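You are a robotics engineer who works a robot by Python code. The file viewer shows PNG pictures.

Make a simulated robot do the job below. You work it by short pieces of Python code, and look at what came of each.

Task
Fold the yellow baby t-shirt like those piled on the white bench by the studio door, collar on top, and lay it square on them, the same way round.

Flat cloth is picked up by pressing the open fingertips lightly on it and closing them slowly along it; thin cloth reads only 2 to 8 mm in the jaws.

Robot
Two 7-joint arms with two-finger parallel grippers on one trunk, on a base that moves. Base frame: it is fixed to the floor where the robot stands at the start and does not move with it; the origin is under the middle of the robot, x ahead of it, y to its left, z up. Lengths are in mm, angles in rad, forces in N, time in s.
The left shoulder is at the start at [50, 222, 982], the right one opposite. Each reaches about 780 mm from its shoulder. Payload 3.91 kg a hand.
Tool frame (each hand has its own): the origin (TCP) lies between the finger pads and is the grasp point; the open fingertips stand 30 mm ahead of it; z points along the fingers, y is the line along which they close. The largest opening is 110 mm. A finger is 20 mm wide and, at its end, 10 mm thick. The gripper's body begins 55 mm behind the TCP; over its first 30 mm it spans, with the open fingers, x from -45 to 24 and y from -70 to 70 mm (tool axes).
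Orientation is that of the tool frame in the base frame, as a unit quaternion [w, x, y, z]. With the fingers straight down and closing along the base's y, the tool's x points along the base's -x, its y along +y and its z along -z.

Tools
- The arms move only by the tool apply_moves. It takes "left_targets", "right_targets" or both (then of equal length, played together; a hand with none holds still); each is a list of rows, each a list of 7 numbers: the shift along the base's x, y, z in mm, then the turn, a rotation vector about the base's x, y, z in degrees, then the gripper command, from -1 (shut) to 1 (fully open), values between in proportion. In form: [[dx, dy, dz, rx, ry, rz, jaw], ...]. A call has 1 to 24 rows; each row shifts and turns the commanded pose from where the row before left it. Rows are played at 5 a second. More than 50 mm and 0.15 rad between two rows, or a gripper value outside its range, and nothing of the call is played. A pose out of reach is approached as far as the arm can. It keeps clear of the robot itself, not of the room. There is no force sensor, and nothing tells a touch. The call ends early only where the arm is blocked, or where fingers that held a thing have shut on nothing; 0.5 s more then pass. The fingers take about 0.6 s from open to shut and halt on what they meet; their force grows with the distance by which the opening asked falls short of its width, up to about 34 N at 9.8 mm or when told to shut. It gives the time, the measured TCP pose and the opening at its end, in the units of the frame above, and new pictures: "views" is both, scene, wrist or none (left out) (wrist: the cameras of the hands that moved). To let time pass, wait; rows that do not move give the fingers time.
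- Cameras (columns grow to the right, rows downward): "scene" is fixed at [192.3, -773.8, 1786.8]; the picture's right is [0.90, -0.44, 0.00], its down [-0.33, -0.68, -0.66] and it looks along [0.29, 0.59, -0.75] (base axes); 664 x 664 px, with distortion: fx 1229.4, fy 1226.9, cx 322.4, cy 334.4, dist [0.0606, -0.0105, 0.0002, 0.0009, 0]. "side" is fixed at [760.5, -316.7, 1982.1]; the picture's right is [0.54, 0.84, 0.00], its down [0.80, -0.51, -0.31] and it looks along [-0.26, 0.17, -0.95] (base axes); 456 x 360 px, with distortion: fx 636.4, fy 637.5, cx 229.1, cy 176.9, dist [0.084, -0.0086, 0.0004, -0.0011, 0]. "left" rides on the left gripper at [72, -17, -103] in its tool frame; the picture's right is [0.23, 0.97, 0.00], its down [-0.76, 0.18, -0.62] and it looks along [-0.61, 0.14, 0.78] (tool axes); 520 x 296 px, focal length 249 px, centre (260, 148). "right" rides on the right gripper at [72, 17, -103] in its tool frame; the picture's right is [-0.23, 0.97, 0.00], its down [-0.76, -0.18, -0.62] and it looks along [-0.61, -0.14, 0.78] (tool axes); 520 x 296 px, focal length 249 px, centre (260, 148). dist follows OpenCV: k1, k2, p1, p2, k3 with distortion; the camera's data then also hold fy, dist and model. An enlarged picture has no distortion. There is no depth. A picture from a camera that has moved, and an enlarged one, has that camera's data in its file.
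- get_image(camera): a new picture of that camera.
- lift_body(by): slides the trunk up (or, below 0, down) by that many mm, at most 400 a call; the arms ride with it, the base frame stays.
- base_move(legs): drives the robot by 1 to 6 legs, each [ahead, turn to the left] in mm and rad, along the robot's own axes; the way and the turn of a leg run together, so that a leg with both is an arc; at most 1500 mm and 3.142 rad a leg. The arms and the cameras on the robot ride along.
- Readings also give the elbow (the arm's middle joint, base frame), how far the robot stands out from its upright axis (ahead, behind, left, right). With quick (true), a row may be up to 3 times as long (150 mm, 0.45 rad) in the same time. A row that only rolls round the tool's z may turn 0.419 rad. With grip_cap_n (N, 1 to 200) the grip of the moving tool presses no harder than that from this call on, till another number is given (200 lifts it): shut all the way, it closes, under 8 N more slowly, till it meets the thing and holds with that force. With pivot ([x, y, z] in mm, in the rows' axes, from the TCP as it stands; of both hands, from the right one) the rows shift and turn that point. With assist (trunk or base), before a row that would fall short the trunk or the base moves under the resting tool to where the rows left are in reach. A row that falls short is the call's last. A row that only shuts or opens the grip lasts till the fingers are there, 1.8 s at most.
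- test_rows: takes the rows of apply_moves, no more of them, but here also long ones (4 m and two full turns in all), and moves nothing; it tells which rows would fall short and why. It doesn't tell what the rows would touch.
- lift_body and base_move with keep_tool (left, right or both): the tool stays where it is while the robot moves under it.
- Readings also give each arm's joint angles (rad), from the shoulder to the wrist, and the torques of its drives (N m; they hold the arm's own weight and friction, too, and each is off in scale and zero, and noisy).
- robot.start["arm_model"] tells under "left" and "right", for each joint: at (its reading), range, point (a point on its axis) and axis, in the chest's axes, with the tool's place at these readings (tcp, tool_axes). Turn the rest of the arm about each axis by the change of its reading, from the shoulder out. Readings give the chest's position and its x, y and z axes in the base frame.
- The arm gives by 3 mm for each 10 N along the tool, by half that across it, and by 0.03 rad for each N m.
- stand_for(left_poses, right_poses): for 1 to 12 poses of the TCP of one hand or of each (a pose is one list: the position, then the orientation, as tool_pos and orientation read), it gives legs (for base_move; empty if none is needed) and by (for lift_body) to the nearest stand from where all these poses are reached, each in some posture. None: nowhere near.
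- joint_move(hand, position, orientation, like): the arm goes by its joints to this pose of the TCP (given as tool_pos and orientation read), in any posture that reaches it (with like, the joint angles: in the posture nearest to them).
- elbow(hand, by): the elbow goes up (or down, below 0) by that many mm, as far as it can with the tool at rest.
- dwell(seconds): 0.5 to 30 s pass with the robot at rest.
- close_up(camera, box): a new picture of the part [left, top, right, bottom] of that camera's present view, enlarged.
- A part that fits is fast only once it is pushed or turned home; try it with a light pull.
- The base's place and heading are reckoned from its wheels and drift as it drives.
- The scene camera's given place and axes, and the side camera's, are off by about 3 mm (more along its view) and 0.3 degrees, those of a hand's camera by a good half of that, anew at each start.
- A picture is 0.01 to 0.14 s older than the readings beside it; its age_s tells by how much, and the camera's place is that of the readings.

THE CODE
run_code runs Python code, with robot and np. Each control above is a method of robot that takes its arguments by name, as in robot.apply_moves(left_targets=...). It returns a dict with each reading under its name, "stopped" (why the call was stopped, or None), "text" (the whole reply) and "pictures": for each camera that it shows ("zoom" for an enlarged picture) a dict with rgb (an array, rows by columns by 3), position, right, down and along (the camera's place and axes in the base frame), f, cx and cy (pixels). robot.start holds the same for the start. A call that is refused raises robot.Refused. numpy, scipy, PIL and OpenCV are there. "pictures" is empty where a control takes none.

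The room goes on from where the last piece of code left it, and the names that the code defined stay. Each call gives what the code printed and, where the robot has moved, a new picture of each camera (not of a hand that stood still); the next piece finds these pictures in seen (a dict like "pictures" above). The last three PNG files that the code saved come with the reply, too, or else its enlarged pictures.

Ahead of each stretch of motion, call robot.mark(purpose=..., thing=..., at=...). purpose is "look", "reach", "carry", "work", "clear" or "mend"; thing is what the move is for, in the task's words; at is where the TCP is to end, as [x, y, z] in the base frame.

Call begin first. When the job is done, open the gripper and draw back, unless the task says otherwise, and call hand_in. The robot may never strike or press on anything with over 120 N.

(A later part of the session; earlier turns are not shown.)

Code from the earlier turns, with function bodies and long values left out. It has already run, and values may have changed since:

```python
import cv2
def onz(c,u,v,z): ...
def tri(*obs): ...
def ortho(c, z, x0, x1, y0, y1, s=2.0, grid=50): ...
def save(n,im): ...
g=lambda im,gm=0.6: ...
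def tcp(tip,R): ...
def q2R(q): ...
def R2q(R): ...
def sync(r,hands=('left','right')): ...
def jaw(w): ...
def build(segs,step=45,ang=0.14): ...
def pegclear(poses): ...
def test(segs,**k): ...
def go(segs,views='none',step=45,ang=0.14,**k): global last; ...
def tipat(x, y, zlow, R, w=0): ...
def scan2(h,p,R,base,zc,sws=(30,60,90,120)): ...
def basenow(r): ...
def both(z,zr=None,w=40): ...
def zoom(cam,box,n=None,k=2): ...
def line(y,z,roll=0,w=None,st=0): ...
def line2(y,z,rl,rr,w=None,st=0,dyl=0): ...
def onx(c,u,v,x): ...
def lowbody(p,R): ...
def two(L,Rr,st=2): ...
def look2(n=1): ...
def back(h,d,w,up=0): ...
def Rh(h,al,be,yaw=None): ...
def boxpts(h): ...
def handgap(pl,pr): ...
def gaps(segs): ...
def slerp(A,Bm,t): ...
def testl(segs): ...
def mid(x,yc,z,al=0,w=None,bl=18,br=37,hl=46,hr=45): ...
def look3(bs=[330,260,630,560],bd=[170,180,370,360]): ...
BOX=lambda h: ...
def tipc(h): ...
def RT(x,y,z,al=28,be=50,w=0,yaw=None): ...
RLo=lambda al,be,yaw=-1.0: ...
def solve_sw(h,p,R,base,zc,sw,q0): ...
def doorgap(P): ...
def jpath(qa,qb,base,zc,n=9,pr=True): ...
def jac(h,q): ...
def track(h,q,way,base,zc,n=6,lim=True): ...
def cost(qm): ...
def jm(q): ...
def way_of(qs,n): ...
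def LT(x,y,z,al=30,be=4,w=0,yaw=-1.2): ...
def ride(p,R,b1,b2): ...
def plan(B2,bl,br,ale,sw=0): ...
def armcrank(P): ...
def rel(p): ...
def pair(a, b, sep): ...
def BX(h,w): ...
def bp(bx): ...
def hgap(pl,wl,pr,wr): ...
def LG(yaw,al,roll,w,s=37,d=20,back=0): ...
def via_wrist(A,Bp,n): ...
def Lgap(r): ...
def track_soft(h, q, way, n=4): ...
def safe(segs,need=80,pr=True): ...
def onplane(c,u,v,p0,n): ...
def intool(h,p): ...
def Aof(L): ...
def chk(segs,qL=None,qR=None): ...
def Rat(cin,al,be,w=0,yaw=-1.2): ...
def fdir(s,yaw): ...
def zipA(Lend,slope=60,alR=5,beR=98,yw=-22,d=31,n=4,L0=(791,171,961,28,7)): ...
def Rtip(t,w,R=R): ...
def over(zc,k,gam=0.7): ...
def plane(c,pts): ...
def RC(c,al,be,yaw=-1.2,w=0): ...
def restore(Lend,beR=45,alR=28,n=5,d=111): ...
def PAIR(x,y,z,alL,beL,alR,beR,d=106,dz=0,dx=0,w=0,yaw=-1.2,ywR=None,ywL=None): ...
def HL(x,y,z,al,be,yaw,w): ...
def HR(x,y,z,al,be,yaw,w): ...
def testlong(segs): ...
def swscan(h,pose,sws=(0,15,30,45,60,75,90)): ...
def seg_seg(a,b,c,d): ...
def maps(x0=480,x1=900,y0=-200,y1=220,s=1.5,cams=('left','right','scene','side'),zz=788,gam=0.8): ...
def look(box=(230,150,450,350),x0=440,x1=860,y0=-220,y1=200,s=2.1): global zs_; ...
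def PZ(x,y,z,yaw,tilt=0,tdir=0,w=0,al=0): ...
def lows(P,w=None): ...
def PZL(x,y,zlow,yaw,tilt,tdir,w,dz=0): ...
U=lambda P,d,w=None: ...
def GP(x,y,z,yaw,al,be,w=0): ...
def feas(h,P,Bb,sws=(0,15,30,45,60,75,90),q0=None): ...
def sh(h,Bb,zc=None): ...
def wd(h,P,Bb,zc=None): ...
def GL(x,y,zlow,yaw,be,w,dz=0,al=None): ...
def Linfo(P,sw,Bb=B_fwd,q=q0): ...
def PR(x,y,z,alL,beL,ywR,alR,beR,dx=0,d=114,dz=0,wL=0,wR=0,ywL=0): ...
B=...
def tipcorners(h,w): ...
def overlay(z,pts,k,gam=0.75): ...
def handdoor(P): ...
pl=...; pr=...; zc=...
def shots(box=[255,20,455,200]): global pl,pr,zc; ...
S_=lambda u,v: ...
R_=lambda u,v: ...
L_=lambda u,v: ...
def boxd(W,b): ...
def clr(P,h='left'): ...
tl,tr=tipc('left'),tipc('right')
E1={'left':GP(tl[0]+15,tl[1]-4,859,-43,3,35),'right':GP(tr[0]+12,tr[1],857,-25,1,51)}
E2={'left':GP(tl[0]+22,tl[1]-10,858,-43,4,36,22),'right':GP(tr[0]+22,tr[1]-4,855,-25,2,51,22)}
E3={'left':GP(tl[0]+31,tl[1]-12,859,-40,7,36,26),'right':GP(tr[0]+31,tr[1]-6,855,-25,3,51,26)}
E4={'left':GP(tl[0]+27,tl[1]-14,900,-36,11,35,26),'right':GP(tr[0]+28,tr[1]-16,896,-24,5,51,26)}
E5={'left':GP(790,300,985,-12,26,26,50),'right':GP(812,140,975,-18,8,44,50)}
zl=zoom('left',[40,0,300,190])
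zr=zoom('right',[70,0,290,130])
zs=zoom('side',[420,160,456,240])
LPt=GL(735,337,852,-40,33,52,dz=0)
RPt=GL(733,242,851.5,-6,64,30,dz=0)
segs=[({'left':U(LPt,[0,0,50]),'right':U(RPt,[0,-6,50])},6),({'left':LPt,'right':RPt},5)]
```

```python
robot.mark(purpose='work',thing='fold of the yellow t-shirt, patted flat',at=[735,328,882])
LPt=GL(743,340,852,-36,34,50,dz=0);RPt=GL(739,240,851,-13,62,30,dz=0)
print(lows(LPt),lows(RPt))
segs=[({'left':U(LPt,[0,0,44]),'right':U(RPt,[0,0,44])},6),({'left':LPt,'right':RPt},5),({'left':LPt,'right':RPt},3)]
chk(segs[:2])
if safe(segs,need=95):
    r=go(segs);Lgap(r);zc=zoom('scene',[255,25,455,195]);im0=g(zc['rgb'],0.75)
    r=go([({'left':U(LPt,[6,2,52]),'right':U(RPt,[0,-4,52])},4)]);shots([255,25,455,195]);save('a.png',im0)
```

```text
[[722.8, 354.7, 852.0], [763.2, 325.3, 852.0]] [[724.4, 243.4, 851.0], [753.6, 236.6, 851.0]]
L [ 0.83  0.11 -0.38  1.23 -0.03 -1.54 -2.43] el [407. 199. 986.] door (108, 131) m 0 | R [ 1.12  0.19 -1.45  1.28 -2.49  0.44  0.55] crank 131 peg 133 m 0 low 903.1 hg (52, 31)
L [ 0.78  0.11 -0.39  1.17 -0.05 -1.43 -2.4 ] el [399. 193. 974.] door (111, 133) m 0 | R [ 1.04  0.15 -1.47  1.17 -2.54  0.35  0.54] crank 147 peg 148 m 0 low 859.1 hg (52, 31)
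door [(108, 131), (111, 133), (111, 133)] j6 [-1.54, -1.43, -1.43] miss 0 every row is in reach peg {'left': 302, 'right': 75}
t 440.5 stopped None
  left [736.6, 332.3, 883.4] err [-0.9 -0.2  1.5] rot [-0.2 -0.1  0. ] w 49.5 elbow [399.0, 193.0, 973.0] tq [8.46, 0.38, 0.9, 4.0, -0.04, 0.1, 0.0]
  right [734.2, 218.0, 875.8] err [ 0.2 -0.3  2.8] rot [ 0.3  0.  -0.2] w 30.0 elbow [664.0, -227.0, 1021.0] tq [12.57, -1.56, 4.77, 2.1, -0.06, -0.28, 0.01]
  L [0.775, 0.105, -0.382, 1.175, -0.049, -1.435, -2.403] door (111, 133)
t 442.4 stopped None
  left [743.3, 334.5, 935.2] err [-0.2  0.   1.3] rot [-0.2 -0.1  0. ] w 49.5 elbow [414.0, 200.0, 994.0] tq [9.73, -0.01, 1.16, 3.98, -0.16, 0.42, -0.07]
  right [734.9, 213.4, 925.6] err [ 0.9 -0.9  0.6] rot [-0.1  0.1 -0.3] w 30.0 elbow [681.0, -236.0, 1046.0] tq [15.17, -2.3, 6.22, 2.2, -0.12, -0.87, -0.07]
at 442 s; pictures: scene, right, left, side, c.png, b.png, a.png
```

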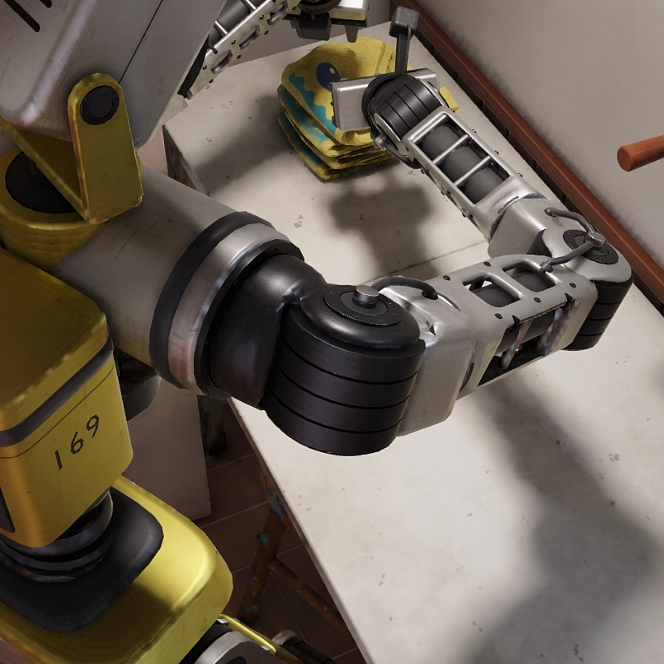

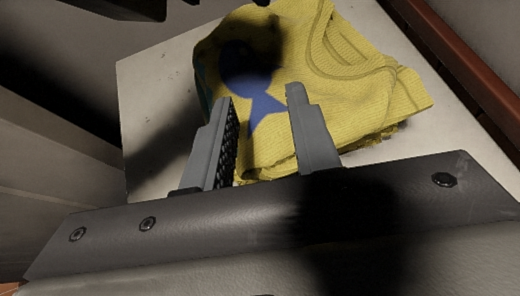

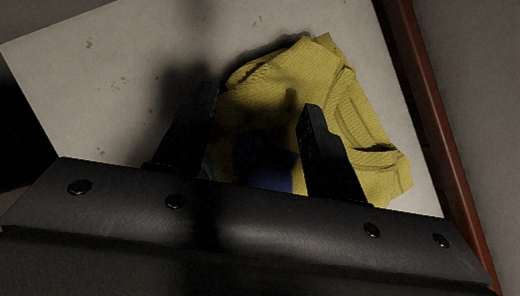

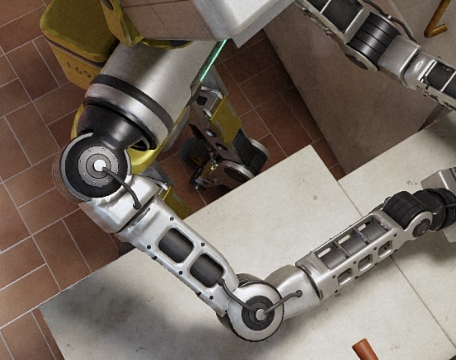

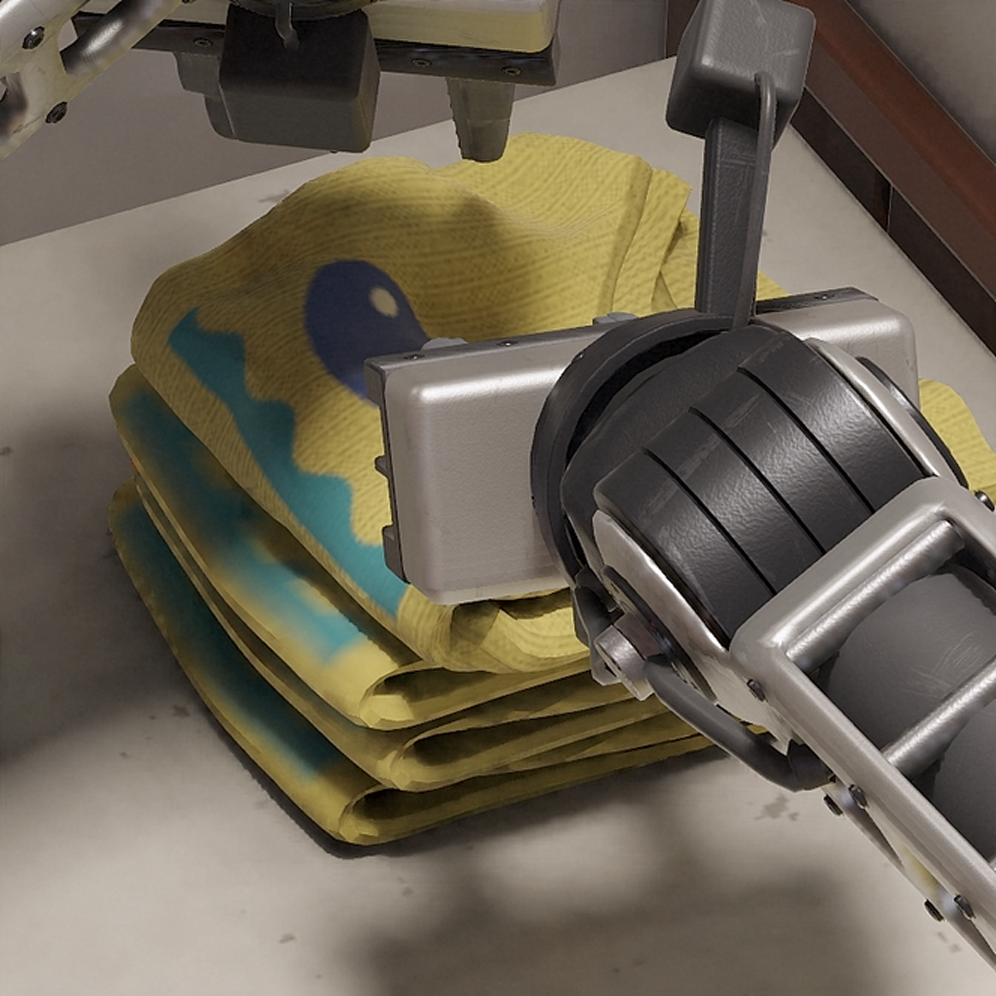

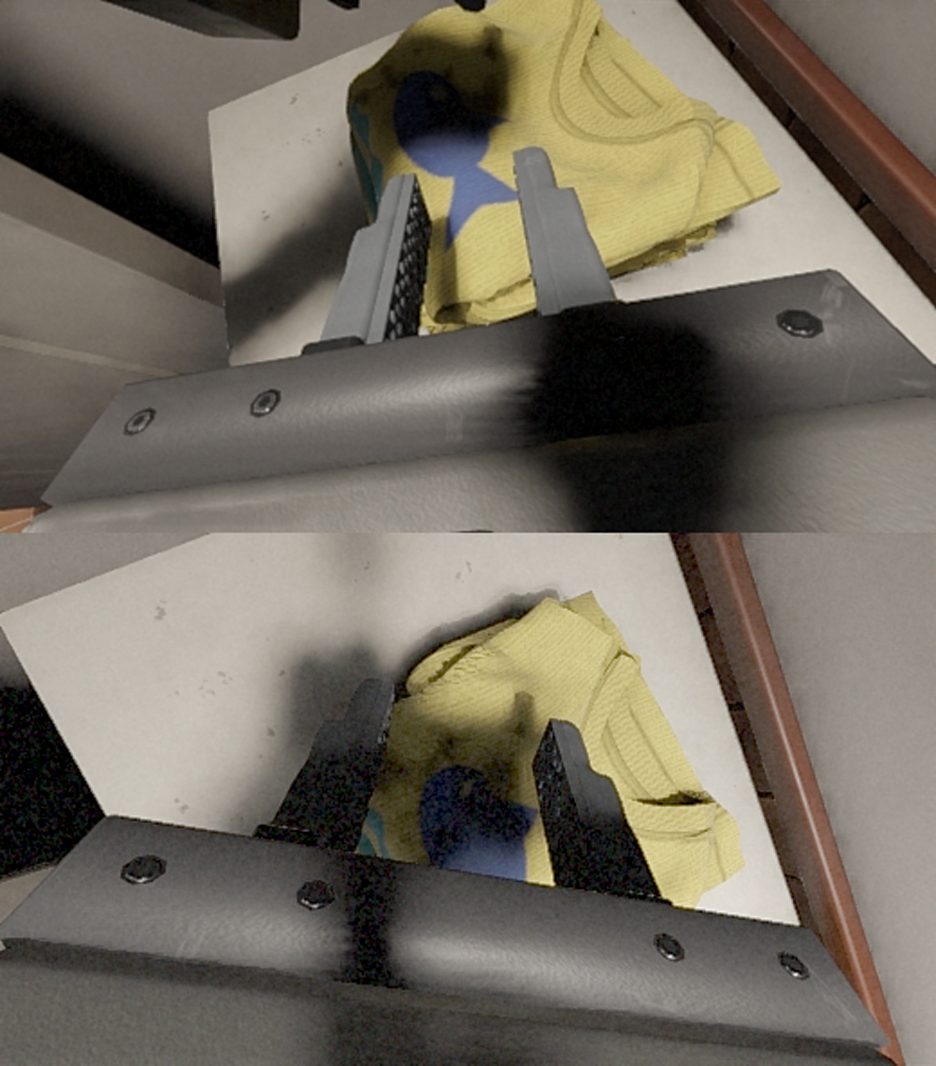

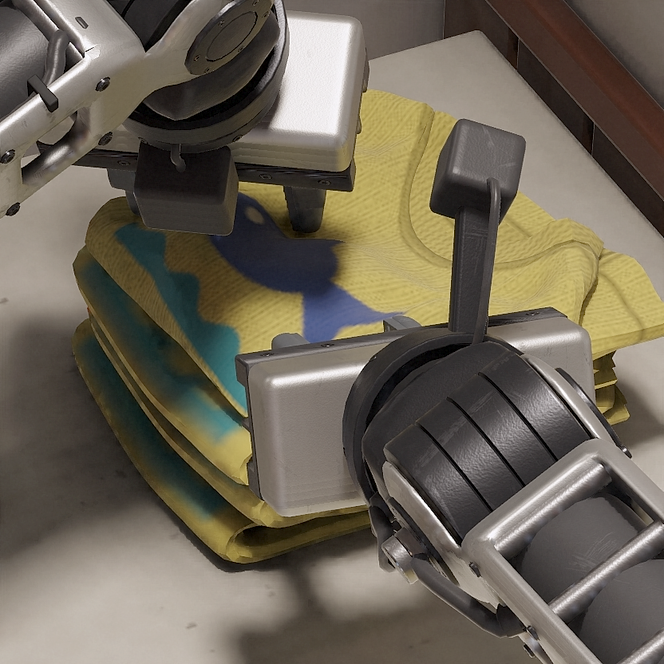

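```python
print('eye',tri(S_(383,302),R_(437,93),L_(464,792)))
print('teal L top',tri(S_(198,306),L_(371,811)))
print('collar L',tri(S_(652,168),L_(620,652)))
for nm,(u,v) in {'bump L':(400,157),'shoulder L':(540,133),'fold L':(132,340),'teal peak2':(293,405),'teal peak3':(350,480)}.items():
    print(nm,[onz(zc,u/1.5,v/1.5,z_).round().tolist() for z_ in(855,865,875,885)])
print('teal peaks',tri(S_(243,340),R_(369,120)),tri(S_(293,405),R_(381,155)))
zl=zoom('left',[180,20,430,210]);save('a.png',cv2.resize(g(zl['rgb'],0.45),None,fx=2,fy=2,interpolation=cv2.INTER_CUBIC))
zr=zoom('right',[170,0,440,190]);save('b.png',cv2.resize(g(zr['rgb'],0.6),None,fx=2,fy=2,interpolation=cv2.INTER_CUBIC))
save('c.png',g(ortho(zl,865,660,890,250,410,s=4,grid=20),0.45))
```

```text
eye (array([746.2, 324.3, 871.6]), [3.1, 3.6, 1.1])
teal L top (array([704.4, 334.8, 873.2]), [2.5, 2.5])
collar L (array([836.4, 349.9, 862.9]), [1.1, 1.1])
bump L [[785.0, 391.0, 855.0], [779.0, 379.0, 865.0], [772.0, 366.0, 875.0], [766.0, 354.0, 885.0]]
shoulder L [[822.0, 385.0, 855.0], [815.0, 372.0, 865.0], [808.0, 360.0, 875.0], [802.0, 348.0, 885.0]]
fold L [[692.0, 353.0, 855.0], [687.0, 341.0, 865.0], [681.0, 329.0, 875.0], [676.0, 317.0, 885.0]]
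teal peak2 [[716.0, 312.0, 855.0], [711.0, 301.0, 865.0], [705.0, 289.0, 875.0], [699.0, 277.0, 885.0]]
teal peak3 [[716.0, 280.0, 855.0], [710.0, 269.0, 865.0], [705.0, 258.0, 875.0], [699.0, 246.0, 885.0]]
teal peaks (array([710.7, 331.4, 866.9]), [3.0, 3.0]) (array([711.3, 307.1, 865. ]), [4.2, 4.2])
at 442 s; pictures: a.png, b.png, c.png
```

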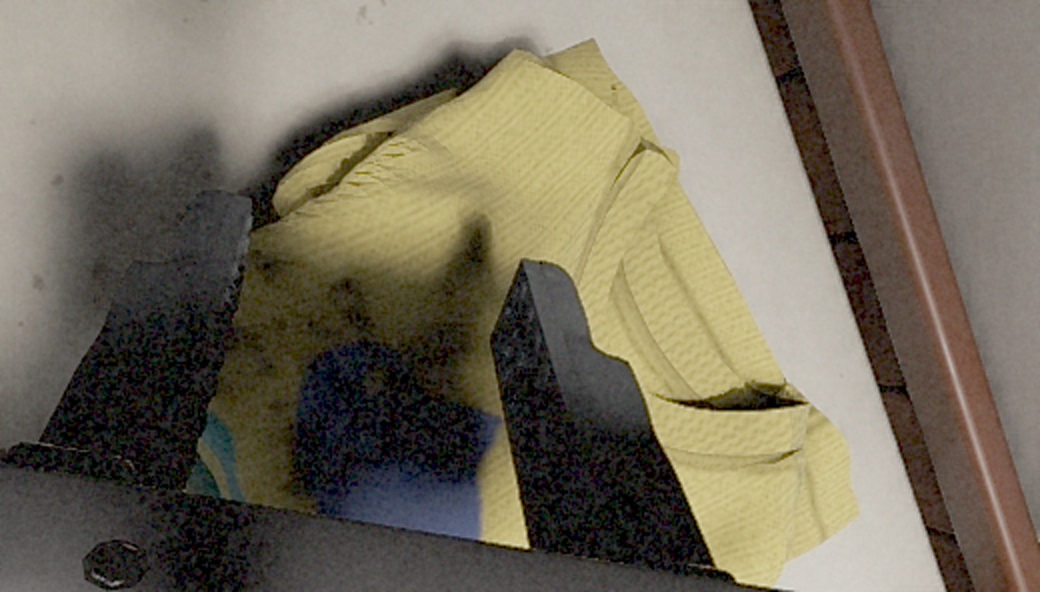

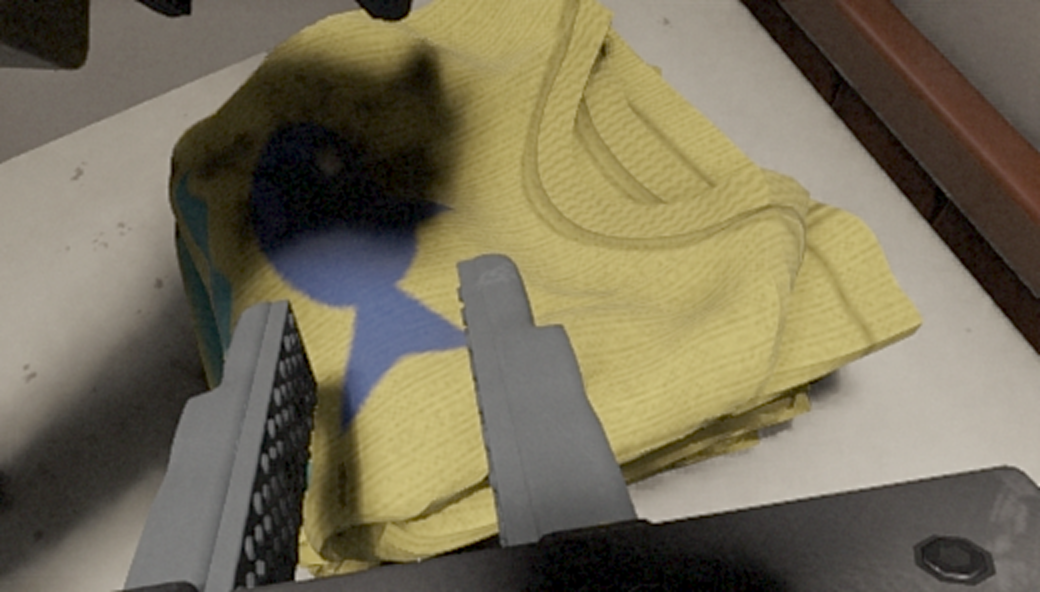

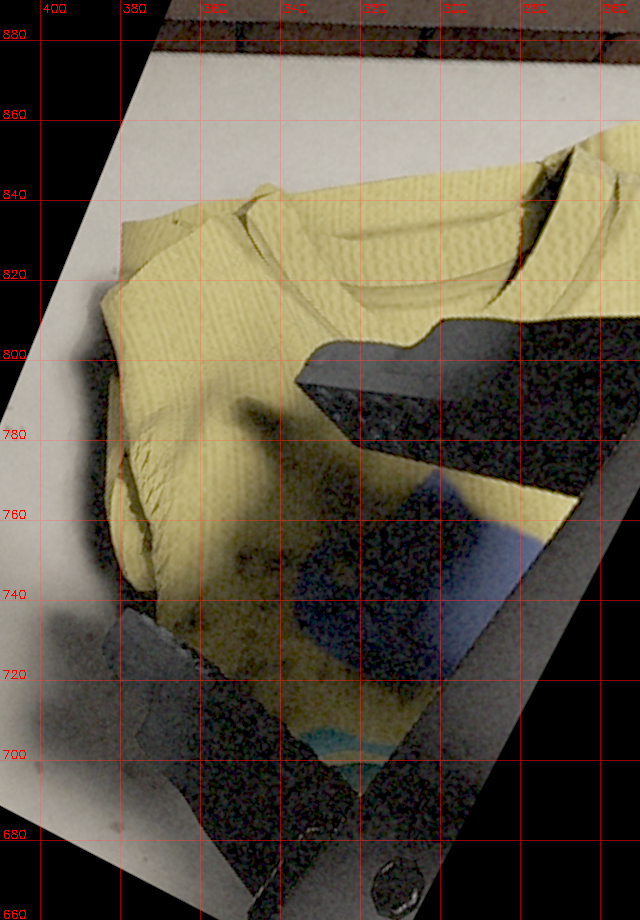

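```python
P1=GL(784,355,852,-24,37,38,dz=0);P2=GL(737,288,852,-36,32,34,dz=0)
print(lows(P1),lows(P2),wd('left',P1,B))
RA=GP(735,150,935,-14,8,52,50);RB=GP(715,20,950,-18,12,40,60)
s1=[({'left':U(P1,[0,0,42]),'right':RA},4),({'left':P1,'right':RB},5),({'left':P1},2),({'left':U(P1,[-4,-4,42])},3)]
s2=[({'left':U(P2,[2,3,42])},3),({'left':P2},4),({'left':P2},2),({'left':U(P2,[0,-2,48])},3)]
s3=[({'left':GP(690,170,950,-10,34,24,70)},6)]
chk(s1+s2+s3);print(safe(s1,need=95),[handdoor(s['left'])[0] for s,_ in s1+s2+s3])
```

```text
[[766.6, 362.7, 852.0], [801.4, 347.3, 852.0]] [[723.2, 298.0, 852.0], [750.8, 278.0, 852.0]] 563
L [ 1.02 -0.01 -0.41  0.81 -0.18 -1.4  -2.19] el [ 453.  182. 1033.] door (132, 153) m 0 | R [ 1.2   0.45 -1.45  1.73 -2.48  0.82  0.58] crank 125 peg 95 m 0 low 941.8 hg (147, 55)
L [ 1.   -0.03 -0.42  0.71 -0.2  -1.29 -2.14] el [ 452.  176. 1026.] door (137, 155) m 0 | R [ 1.27  0.74 -1.46  2.16 -2.39  1.17  0.67] crank 172 peg 80 m 0 low 970.6 hg (279, 164)
L [ 1.   -0.03 -0.42  0.71 -0.2  -1.29 -2.14] el [ 452.  176. 1026.] door (137, 155) m 0 | R [ 1.27  0.74 -1.46  2.16 -2.39  1.17  0.67] crank 172 peg 80 m 0 low 970.6 hg (279, 164)
L [ 1.   -0.01 -0.41  0.86 -0.18 -1.43 -2.19] el [ 450.  182. 1027.] door (132, 153) m 0 | R [ 1.27  0.74 -1.46  2.16 -2.39  1.17  0.67] crank 172 peg 80 m 0 low 970.6 hg (272, 150)
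L [ 0.79  0.05 -0.41  1.32 -0.06 -1.64 -2.38] el [409. 179. 975.] door (132, 164) m 0 | R [ 1.27  0.74 -1.46  2.16 -2.39  1.17  0.67] crank 172 peg 80 m 0 low 970.6 hg (203, 102)
L [ 0.72  0.05 -0.43  1.28 -0.08 -1.55 -2.34] el [397. 173. 961.] door (137, 168) m 0 | R [ 1.27  0.74 -1.46  2.16 -2.39  1.17  0.67] crank 172 peg 80 m 0 low 970.6 hg (201, 106)
L [ 0.72  0.05 -0.43  1.28 -0.08 -1.55 -2.34] el [397. 173. 961.] door (137, 168) m 0 | R [ 1.27  0.74 -1.46  2.16 -2.39  1.17  0.67] crank 172 peg 80 m 0 low 970.6 hg (201, 106)
L [ 0.78  0.05 -0.41  1.35 -0.07 -1.67 -2.37] el [410. 178. 975.] door (134, 167) m 0 | R [ 1.27  0.74 -1.46  2.16 -2.39  1.17  0.67] crank 172 peg 80 m 0 low 970.6 hg (199, 97)
L [ 0.41 -0.1  -0.4   1.98 -0.21 -1.7  -1.79] el [351.  98. 909.] door (215, 252) m 8 | R [ 1.27  0.74 -1.46  2.16 -2.39  1.17  0.67] crank 172 peg 80 m 0 low 970.6 hg (114, 66)
door [(132, 153), (137, 155), (137, 155), (132, 153)] j6 [-1.4, -1.29, -1.29, -1.43] miss 0 every row is in reach peg {'left': 270, 'right': 80}
True [156, 156, 156, 154, 131, 131, 131, 132, 140]
at 442 s; pictures: scene, side
```

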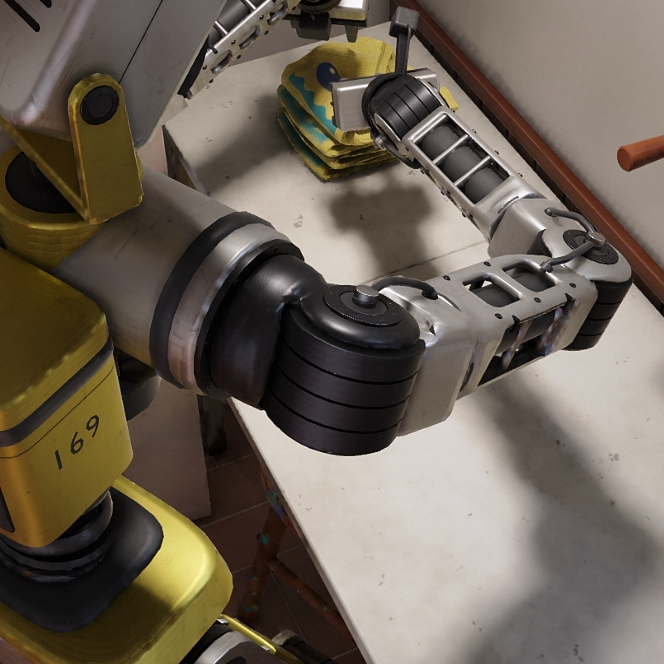

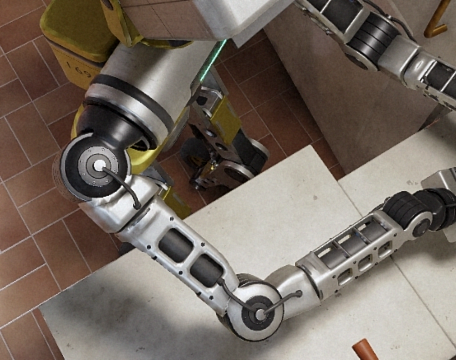

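```python
robot.mark(purpose='work',thing='left edge of the yellow t-shirt, patted flat',at=[780,343,882])
P1=GL(783,352,852,-24,37,38,dz=0)
s1=[({'left':U(P1,[0,0,42]),'right':RA},4),({'left':P1,'right':RB},6),({'left':P1},2),({'left':U(P1,[-6,-8,44])},3),({'left':U(P2,[6,6,62])},3)]
if safe(s1,need=95):
    r=go(s1);Lgap(r);shots([265,25,465,195])
    zl=zoom('left',[100,0,430,190]);save('a.png',g(ortho(zl,862,660,890,200,410,s=3.6,grid=20),0.45))
```

```text
door [(133, 154), (137, 157), (137, 157), (133, 157), (130, 161)] j6 [-1.41, -1.3, -1.3, -1.46, -1.68] miss 0 every row is in reach peg {'left': 264, 'right': 80}
t 446.5 stopped None
  left [737.1, 287.6, 945.5] err [-1.   0.3  1.3] rot [ 0.  -0.1 -0. ] w 34.5 elbow [418.0, 181.0, 984.0] tq [9.28, -1.0, 1.03, 3.97, -0.15, 0.31, -0.08]
  right [705.2, 2.1, 973.5] err [ 0.7 -1.   1. ] rot [-0.  -0.4  0.2] w 60.0 elbow [710.0, -384.0, 1108.0] tq [11.56, 0.06, 6.51, 1.28, -0.53, -0.39, 0.02]
  L [0.827, 0.04, -0.391, 1.319, -0.065, -1.681, -2.4] door (131, 162)
at 446 s; pictures: scene, right, left, side, c.png, b.png, a.png
```

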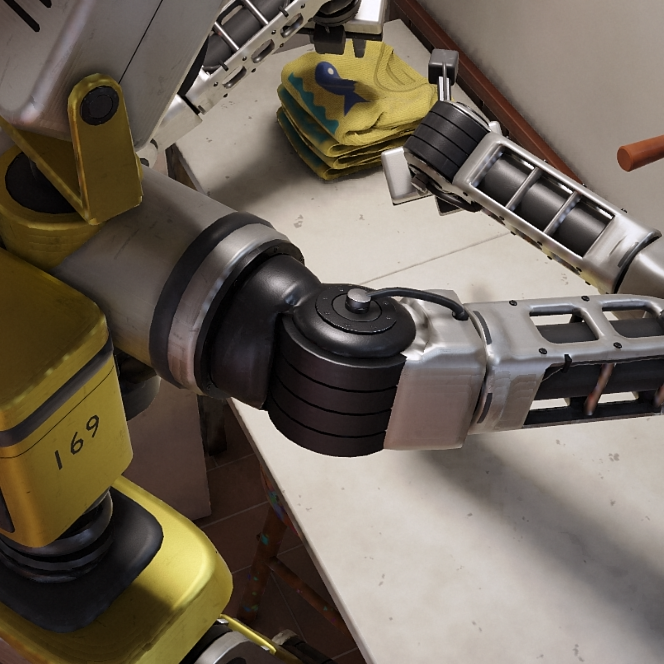

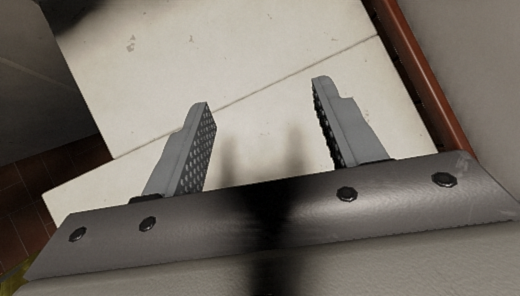

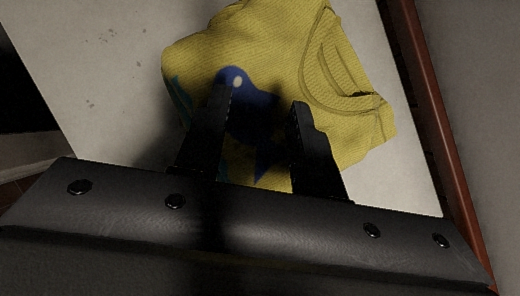

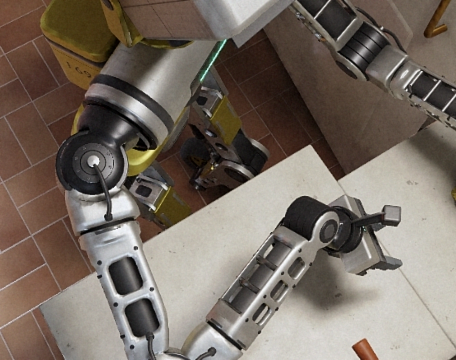

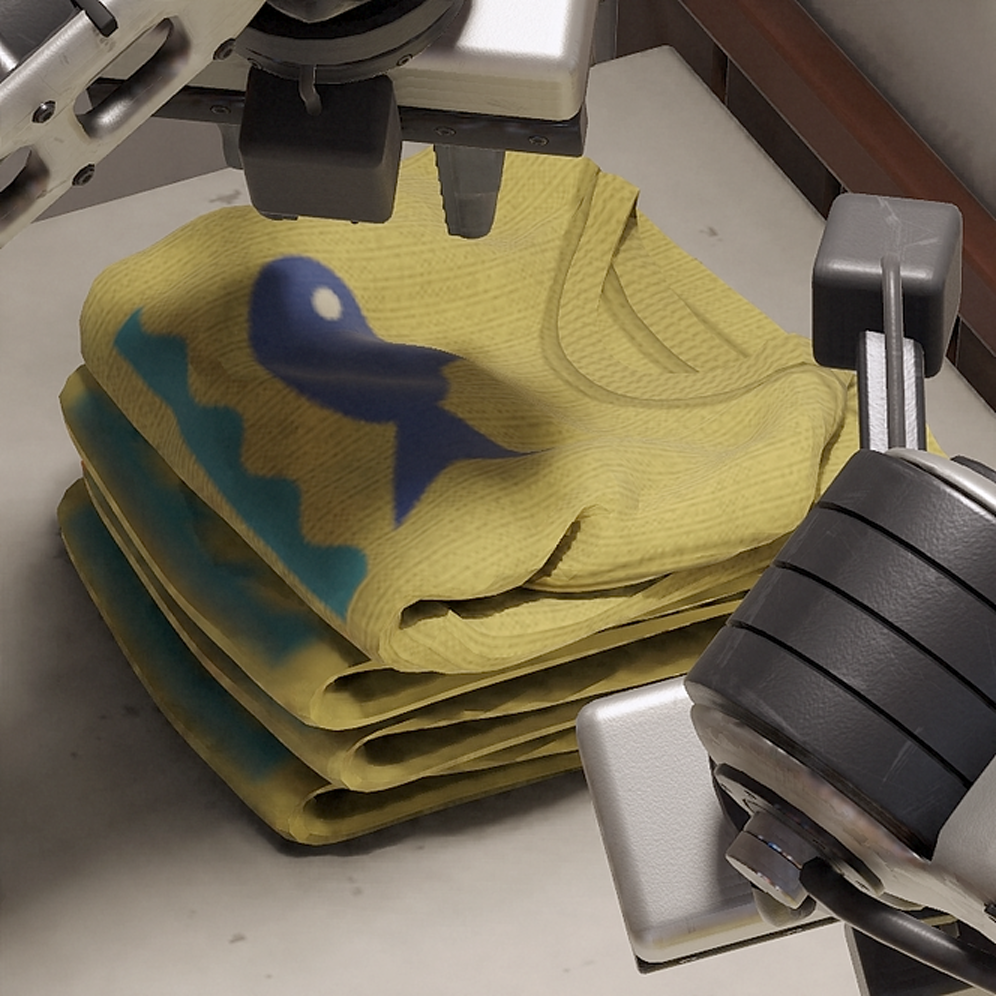

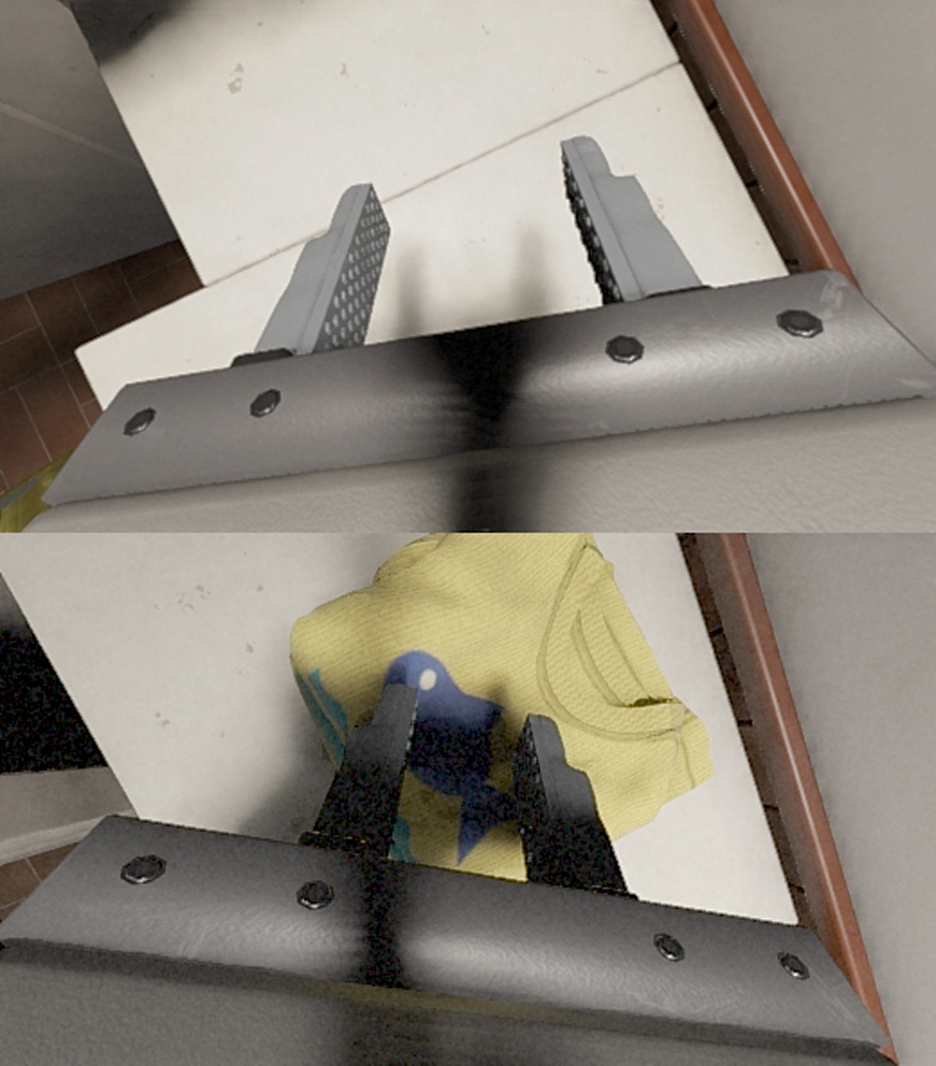

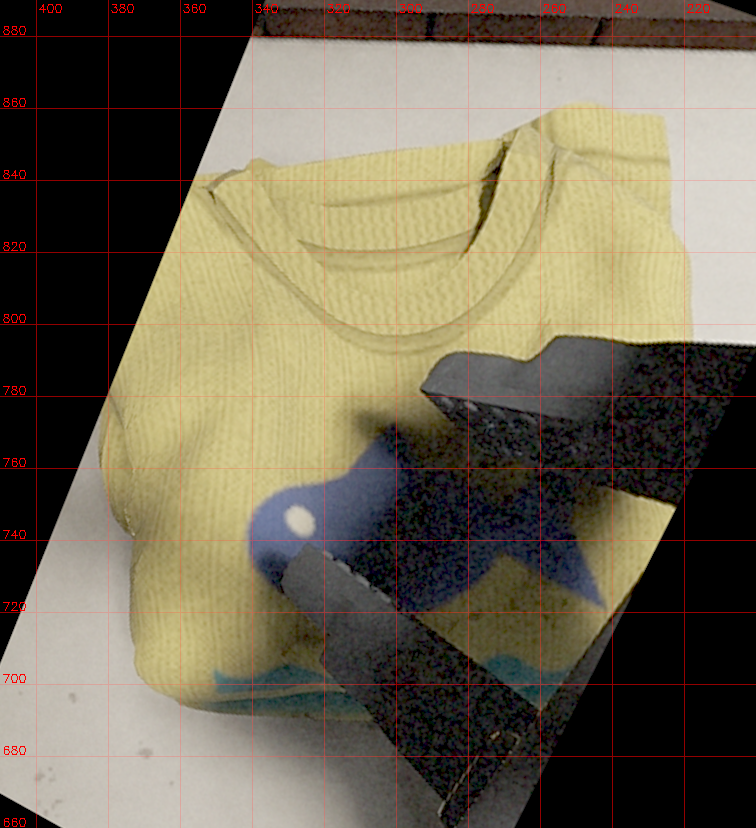

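```python
robot.mark(purpose='work',thing='fold of the yellow t-shirt, patted flat',at=[730,296,884])
P2=GL(735,304,853,-36,32,34,dz=0)
s2=[({'left':U(P2,[0,0,28])},2),({'left':P2},4),({'left':P2},2)]
s3=[({'left':U(P2,[0,-2,46])},3),({'left':GP(690,215,945,-16,30,28,70),'right':GP(690,-60,950,-22,16,34,80)},5),({'left':GP(650,150,935,-5,38,22,90),'right':GP(680,-110,950,-25,18,30,90)},4)]
chk(s2+s3)
if safe(s2,need=95):
    r=go(s2);robot.mark(purpose='clear',thing='folded yellow t-shirt on the pile',at=[632,140,957])
    if safe(s3,need=95):
        r=go(s3);Lgap(r)
    zc=zoom('scene',[265,25,475,200]);save('c.png',cv2.resize(g(zc['rgb'],0.8),None,fx=1.5,fy=1.5,interpolation=cv2.INTER_CUBIC))
    save('a.png',g(ortho(zc,862,660,890,190,410,s=3.6,grid=20),0.8))
```

```text
L [ 0.76  0.07 -0.39  1.31 -0.06 -1.6  -2.39] el [403. 182. 970.] door (127, 155) m 0 | R [ 1.28  0.74 -1.46  2.16 -2.39  1.17  0.67] crank 172 peg 80 m 0 low 970.6 hg (214, 115)
L [ 0.73  0.07 -0.4   1.27 -0.07 -1.53 -2.38] el [396. 179. 963.] door (129, 156) m 0 | R [ 1.28  0.74 -1.46  2.16 -2.39  1.17  0.67] crank 172 peg 80 m 0 low 970.6 hg (215, 121)
L [ 0.73  0.07 -0.4   1.27 -0.07 -1.53 -2.38] el [396. 179. 963.] door (129, 156) m 0 | R [ 1.28  0.74 -1.46  2.16 -2.39  1.17  0.67] crank 172 peg 80 m 0 low 970.6 hg (215, 121)
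L [ 0.79  0.06 -0.38  1.33 -0.06 -1.65 -2.4 ] el [408. 183. 976.] door (126, 156) m 0 | R [ 1.28  0.74 -1.46  2.16 -2.39  1.17  0.67] crank 172 peg 80 m 0 low 970.6 hg (213, 113)
L [ 0.45 -0.1  -0.27  1.93 -0.19 -1.72 -2.01] el [361. 106. 915.] door (191, 215) m 1 | R [ 1.29  0.89 -1.49  2.42 -2.4   1.39  0.78] crank 220 peg 88 m 0 low 974.0 hg (219, 137)
L [ 0.25 -0.1  -0.45  2.16 -0.3  -1.72 -1.7 ] el [313.  76. 891.] door (237, 277) m 1 | R [ 1.47  0.97 -1.67  2.51 -2.34  1.42  0.88] crank 240 peg 97 m 7 low 976.7 hg (204, 134)
door [(127, 155), (129, 156), (129, 156)] j6 [-1.6, -1.53, -1.53] miss 0 every row is in reach peg {'left': 275}
t 448.7 stopped None
  left [729.9, 297.2, 884.7] err [-0.2 -0.1  1.5] rot [-0.  -0.1  0.1] w 31.5 elbow [397.0, 180.0, 964.0] tq [8.71, 0.16, 0.92, 3.98, -0.2, 0.27, -0.07]
door [(125, 155), (191, 215), (237, 277)] j6 [-1.65, -1.72, -1.72] miss 1 right hand would fall short: row 12 (row 12: joint 4 at its end (1 is at the shoulder); short by 11.0 mm and 0.017 rad; the last pose is in reach with the trunk moved by 50.0 mm; with assist the robot looks for a place from which the rows are in reach) peg {'left': 247, 'right': 80}
at 449 s; pictures: scene, left, side, c.png, a.png
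```

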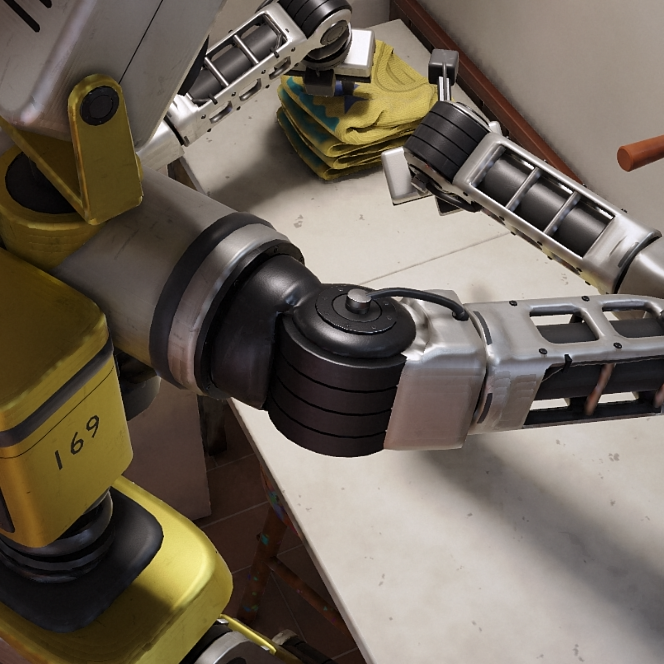

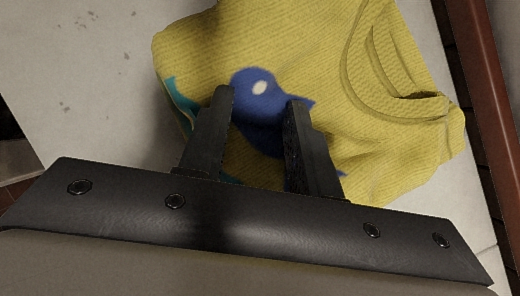

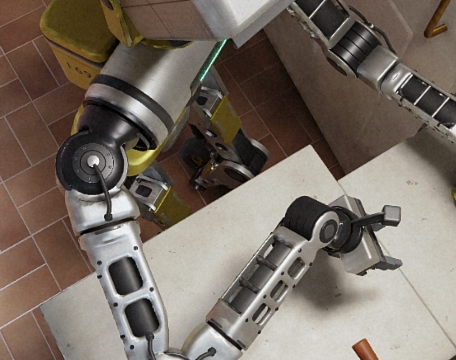

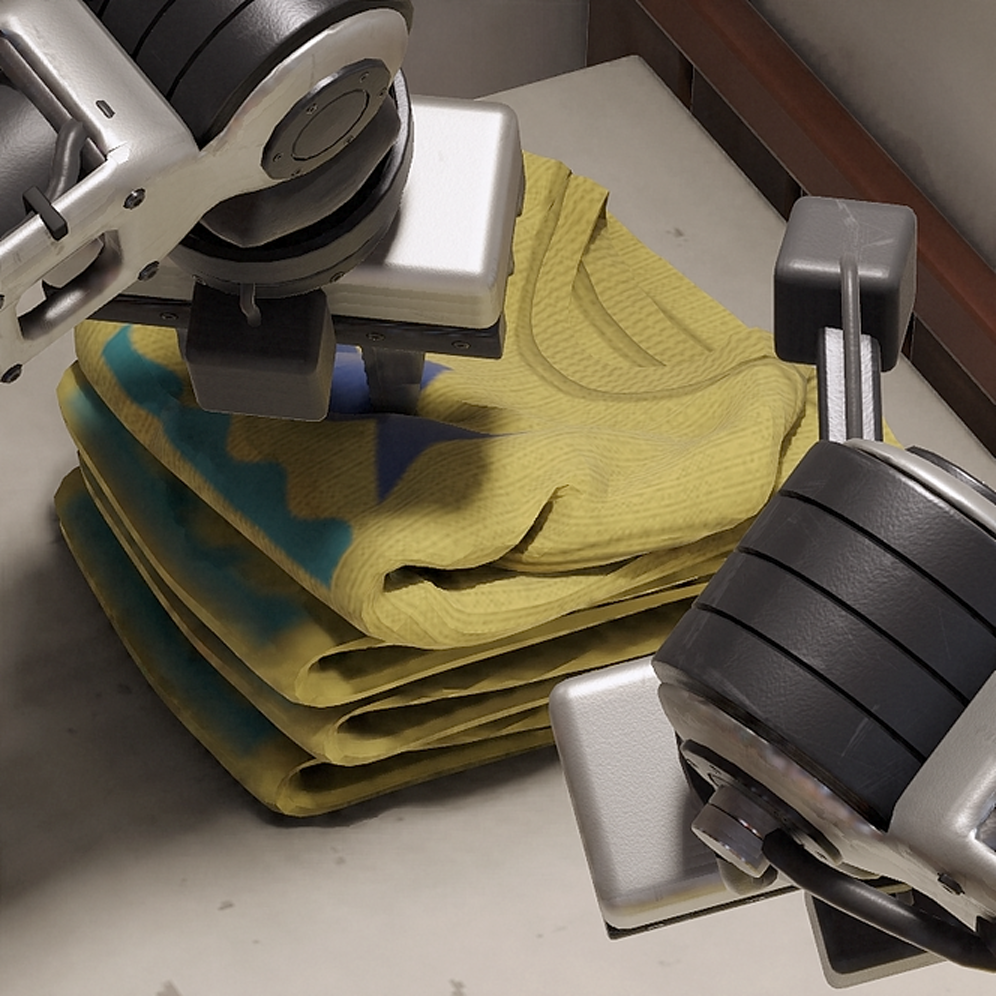

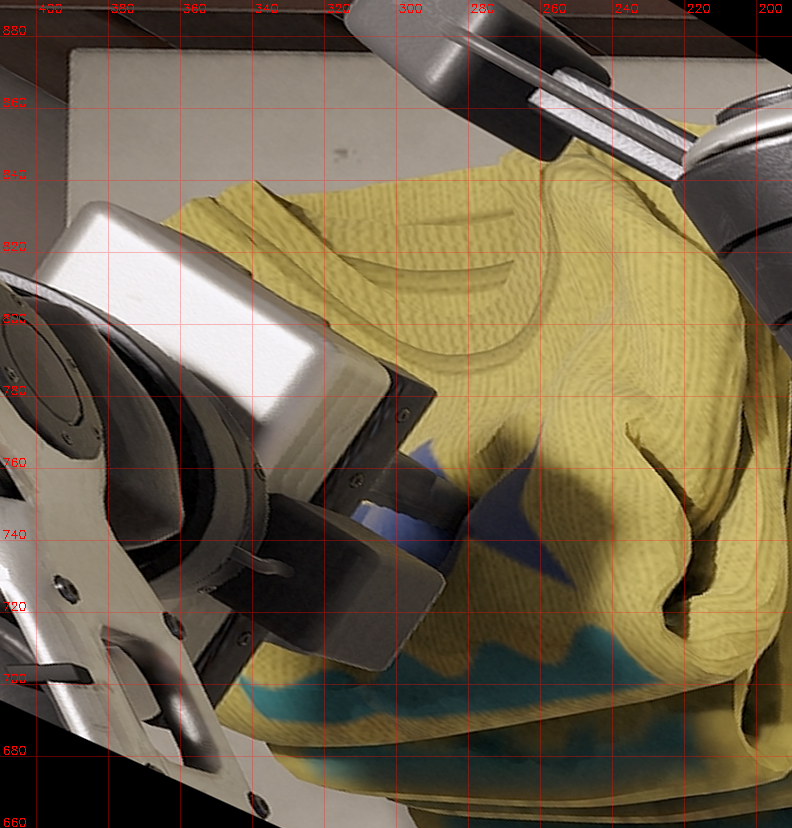

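```python
s3=[({'left':U(P2,[0,-2,46])},3),({'left':GP(690,215,945,-16,30,28,70),'right':GP(700,-40,950,-22,16,36,80)},5),({'left':GP(650,150,935,-5,38,22,90)},4)]
print(chk(s3))
print(safe(s3,need=95))
```

```text
L [ 0.79  0.07 -0.39  1.33 -0.05 -1.65 -2.4 ] el [407. 185. 976.] door (125, 155) m 0 | R [ 1.28  0.74 -1.46  2.16 -2.39  1.17  0.67] crank 172 peg 80 m 0 low 970.6 hg (213, 113)
L [ 0.45 -0.1  -0.27  1.93 -0.19 -1.72 -2.  ] el [361. 106. 915.] door (191, 215) m 1 | R [ 1.29  0.85 -1.49  2.35 -2.43  1.35  0.77] crank 208 peg 84 m 0 low 971.1 hg (200, 126)
L [ 0.25 -0.1  -0.45  2.16 -0.3  -1.72 -1.7 ] el [313.  76. 891.] door (237, 277) m 1 | R [ 1.29  0.85 -1.49  2.35 -2.43  1.35  0.77] crank 208 peg 84 m 0 low 971.1 hg (144, 98)
([(array([ 0.79085003,  0.0696113 , -0.39437947,  1.33205961, -0.04988318,
       -1.64764612, -2.39628605]), array([[ 245.90367567,   10.9985378 , 1172.4       ],
       [ 215.47385314,   67.75579197, 1172.4       ],
       [ 268.36030867,  103.18735675, 1109.81016825],
       [ 407.09892742,  185.24671581,  976.39646108],
       [ 496.83468859,  199.76575522, 1001.5165857 ],
       [ 670.89667799,  213.89614809, 1090.36637942],
       [ 688.04855505,  237.4687503 , 1043.72792385]]), np.float64(2.308990589380062e-13)), (array([ 0.44997849, -0.09974088, -0.27210406,  1.93478797, -0.19042467,
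       -1.71950646, -2.00492913]), array([[ 245.90367567,   10.9985378 , 1172.4       ],
       [ 215.47385314,   67.75579197, 1172.4       ],
       [ 253.7558317 ,   78.22507362, 1092.43285513],
       [ 360.59520034,  105.83318937,  914.65630646],
       [ 436.67095193,  119.94500937,  968.57908974],
       [ 568.02556893,  142.63499936, 1112.18500517],
       [ 598.6152777 ,  160.78317388, 1070.23368244]]), np.float64(0.7766536831214863)), (array([ 0.2471324 , -0.09974088, -0.44976001,  2.15798915, -0.29741857,
       -1.71950646, -1.70329147]), array([[ 245.90367567,   10.9985378 , 1172.4       ],
       [ 215.47385314,   67.75579197, 1172.4       ],
       [ 238.85865894,   70.23810649, 1086.27887035],
       [ 312.60336581,   76.36583647,  890.56088667],
       [ 388.3341543 ,   77.77210993,  946.74985418],
       [ 517.30504072,   79.06438209, 1094.25026261],
       [ 550.55243511,   96.85836425, 1054.21296793]]), np.float64(1.0243831414892386))], [(array([ 1.27915508,  0.74306009, -1.4645915 ,  2.16027139, -2.3876033 ,
        1.16915442,  0.67085267]), array([[ 395.02870658, -267.14726058, 1172.4       ],
       [ 425.45852911, -323.90451475, 1172.4       ],
       [ 509.53729497, -347.40123654, 1153.47923901],
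       [ 710.59029247, -382.88544586, 1107.55862182],
       [ 699.86299943, -289.24587918, 1106.80580282],
       [ 637.9768789 , -103.65821277, 1114.85230272],
       [ 657.20106318,  -72.7076475 , 1073.6514138 ]]), np.float64(3.6314225835612427e-13)), (array([ 1.28571827,  0.84836542, -1.4876177 ,  2.35443669, -2.42939892,
        1.34928518,  0.76787483]), array([[ 395.02870658, -267.14726058, 1172.4       ],
       [ 425.45852911, -323.90451475, 1172.4       ],
       [ 507.07348891, -356.18731683, 1155.78226772],
       [ 704.23900477, -412.82876628, 1114.45859943],
       [ 684.89727828, -320.58418865, 1113.53908148],
       [ 606.07558743, -141.51033606, 1121.09661879],
       [ 629.52569859, -116.09482422, 1078.32789137]]), np.float64(3.218688008503854e-13)), (array([ 1.28571827,  0.84836542, -1.4876177 ,  2.35443669, -2.42939892,
        1.34928518,  0.76787483]), array([[ 395.02870658, -267.14726058, 1172.4       ],
       [ 425.45852911, -323.90451475, 1172.4       ],
       [ 507.07348891, -356.18731683, 1155.78226772],
       [ 704.23900477, -412.82876628, 1114.45859943],
       [ 684.89727828, -320.58418865, 1113.53908148],
       [ 606.07558743, -141.51033606, 1121.09661879],
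       [ 629.52569859, -116.09482422, 1078.32789137]]), np.float64(3.4253761194787416e-13))])
door [(125, 155), (191, 215), (237, 277)] j6 [-1.65, -1.72, -1.72] miss 1 every row is in reach peg {'left': 247, 'right': 80}
True
at 449 s; pictures: scene, side
```

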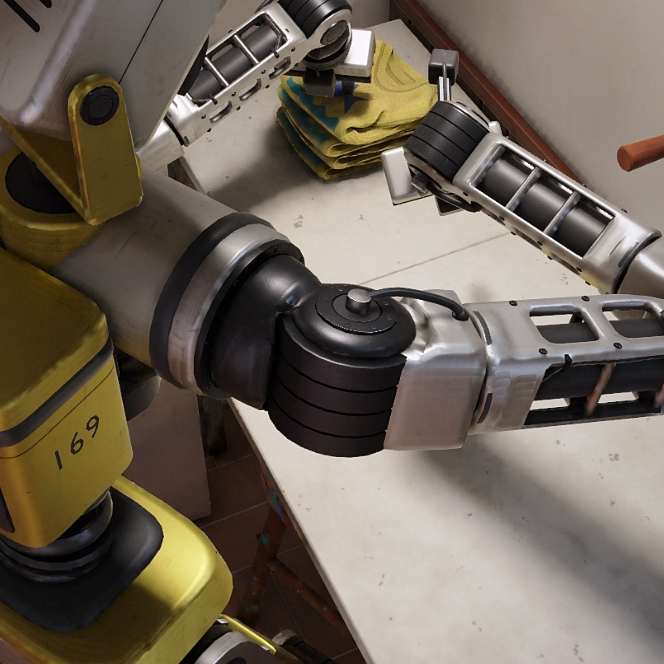

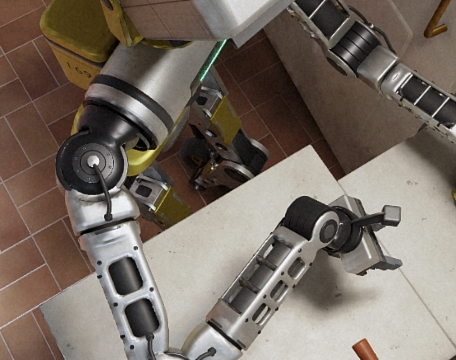

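```python
robot.mark(purpose='clear',thing='yellow baby t-shirt',at=[650,150,935])
r=go(s3)
z=robot.close_up(camera='scene',box=[265,15,475,205])
from PIL import Image
Image.fromarray(z['pictures']['zoom']['rgb']).save('final_scene.png')
p=robot.get_image(camera='left')
Image.fromarray(p['pictures']['left']['rgb']).resize((1040,592),Image.LANCZOS).save('final_left.png')
p=robot.get_image(camera='right')
Image.fromarray(p['pictures']['right']['rgb']).resize((1040,592),Image.LANCZOS).save('final_right.png')
```

```text
t 451.8 stopped None
  left [630.7, 140.3, 958.4] err [-1.3  0.   1.5] rot [-0.1 -0.3 -0.1] w 89.8 elbow [312.9, 85.0, 891.0] tq [4.34, -1.93, -0.22, 3.65, -0.08, 0.57, -0.01]
  right [687.5, -54.9, 974.6] err [ 0.3 -1.1  1.3] rot [ 0.3 -0.3  0.2] w 80.2 elbow [703.0, -415.0, 1113.0] tq [9.74, 0.63, 5.69, 1.11, -0.53, -0.31, 0.01]
at 452 s; pictures: scene, right, left, side, final_scene.png, final_left.png, final_right.png
```

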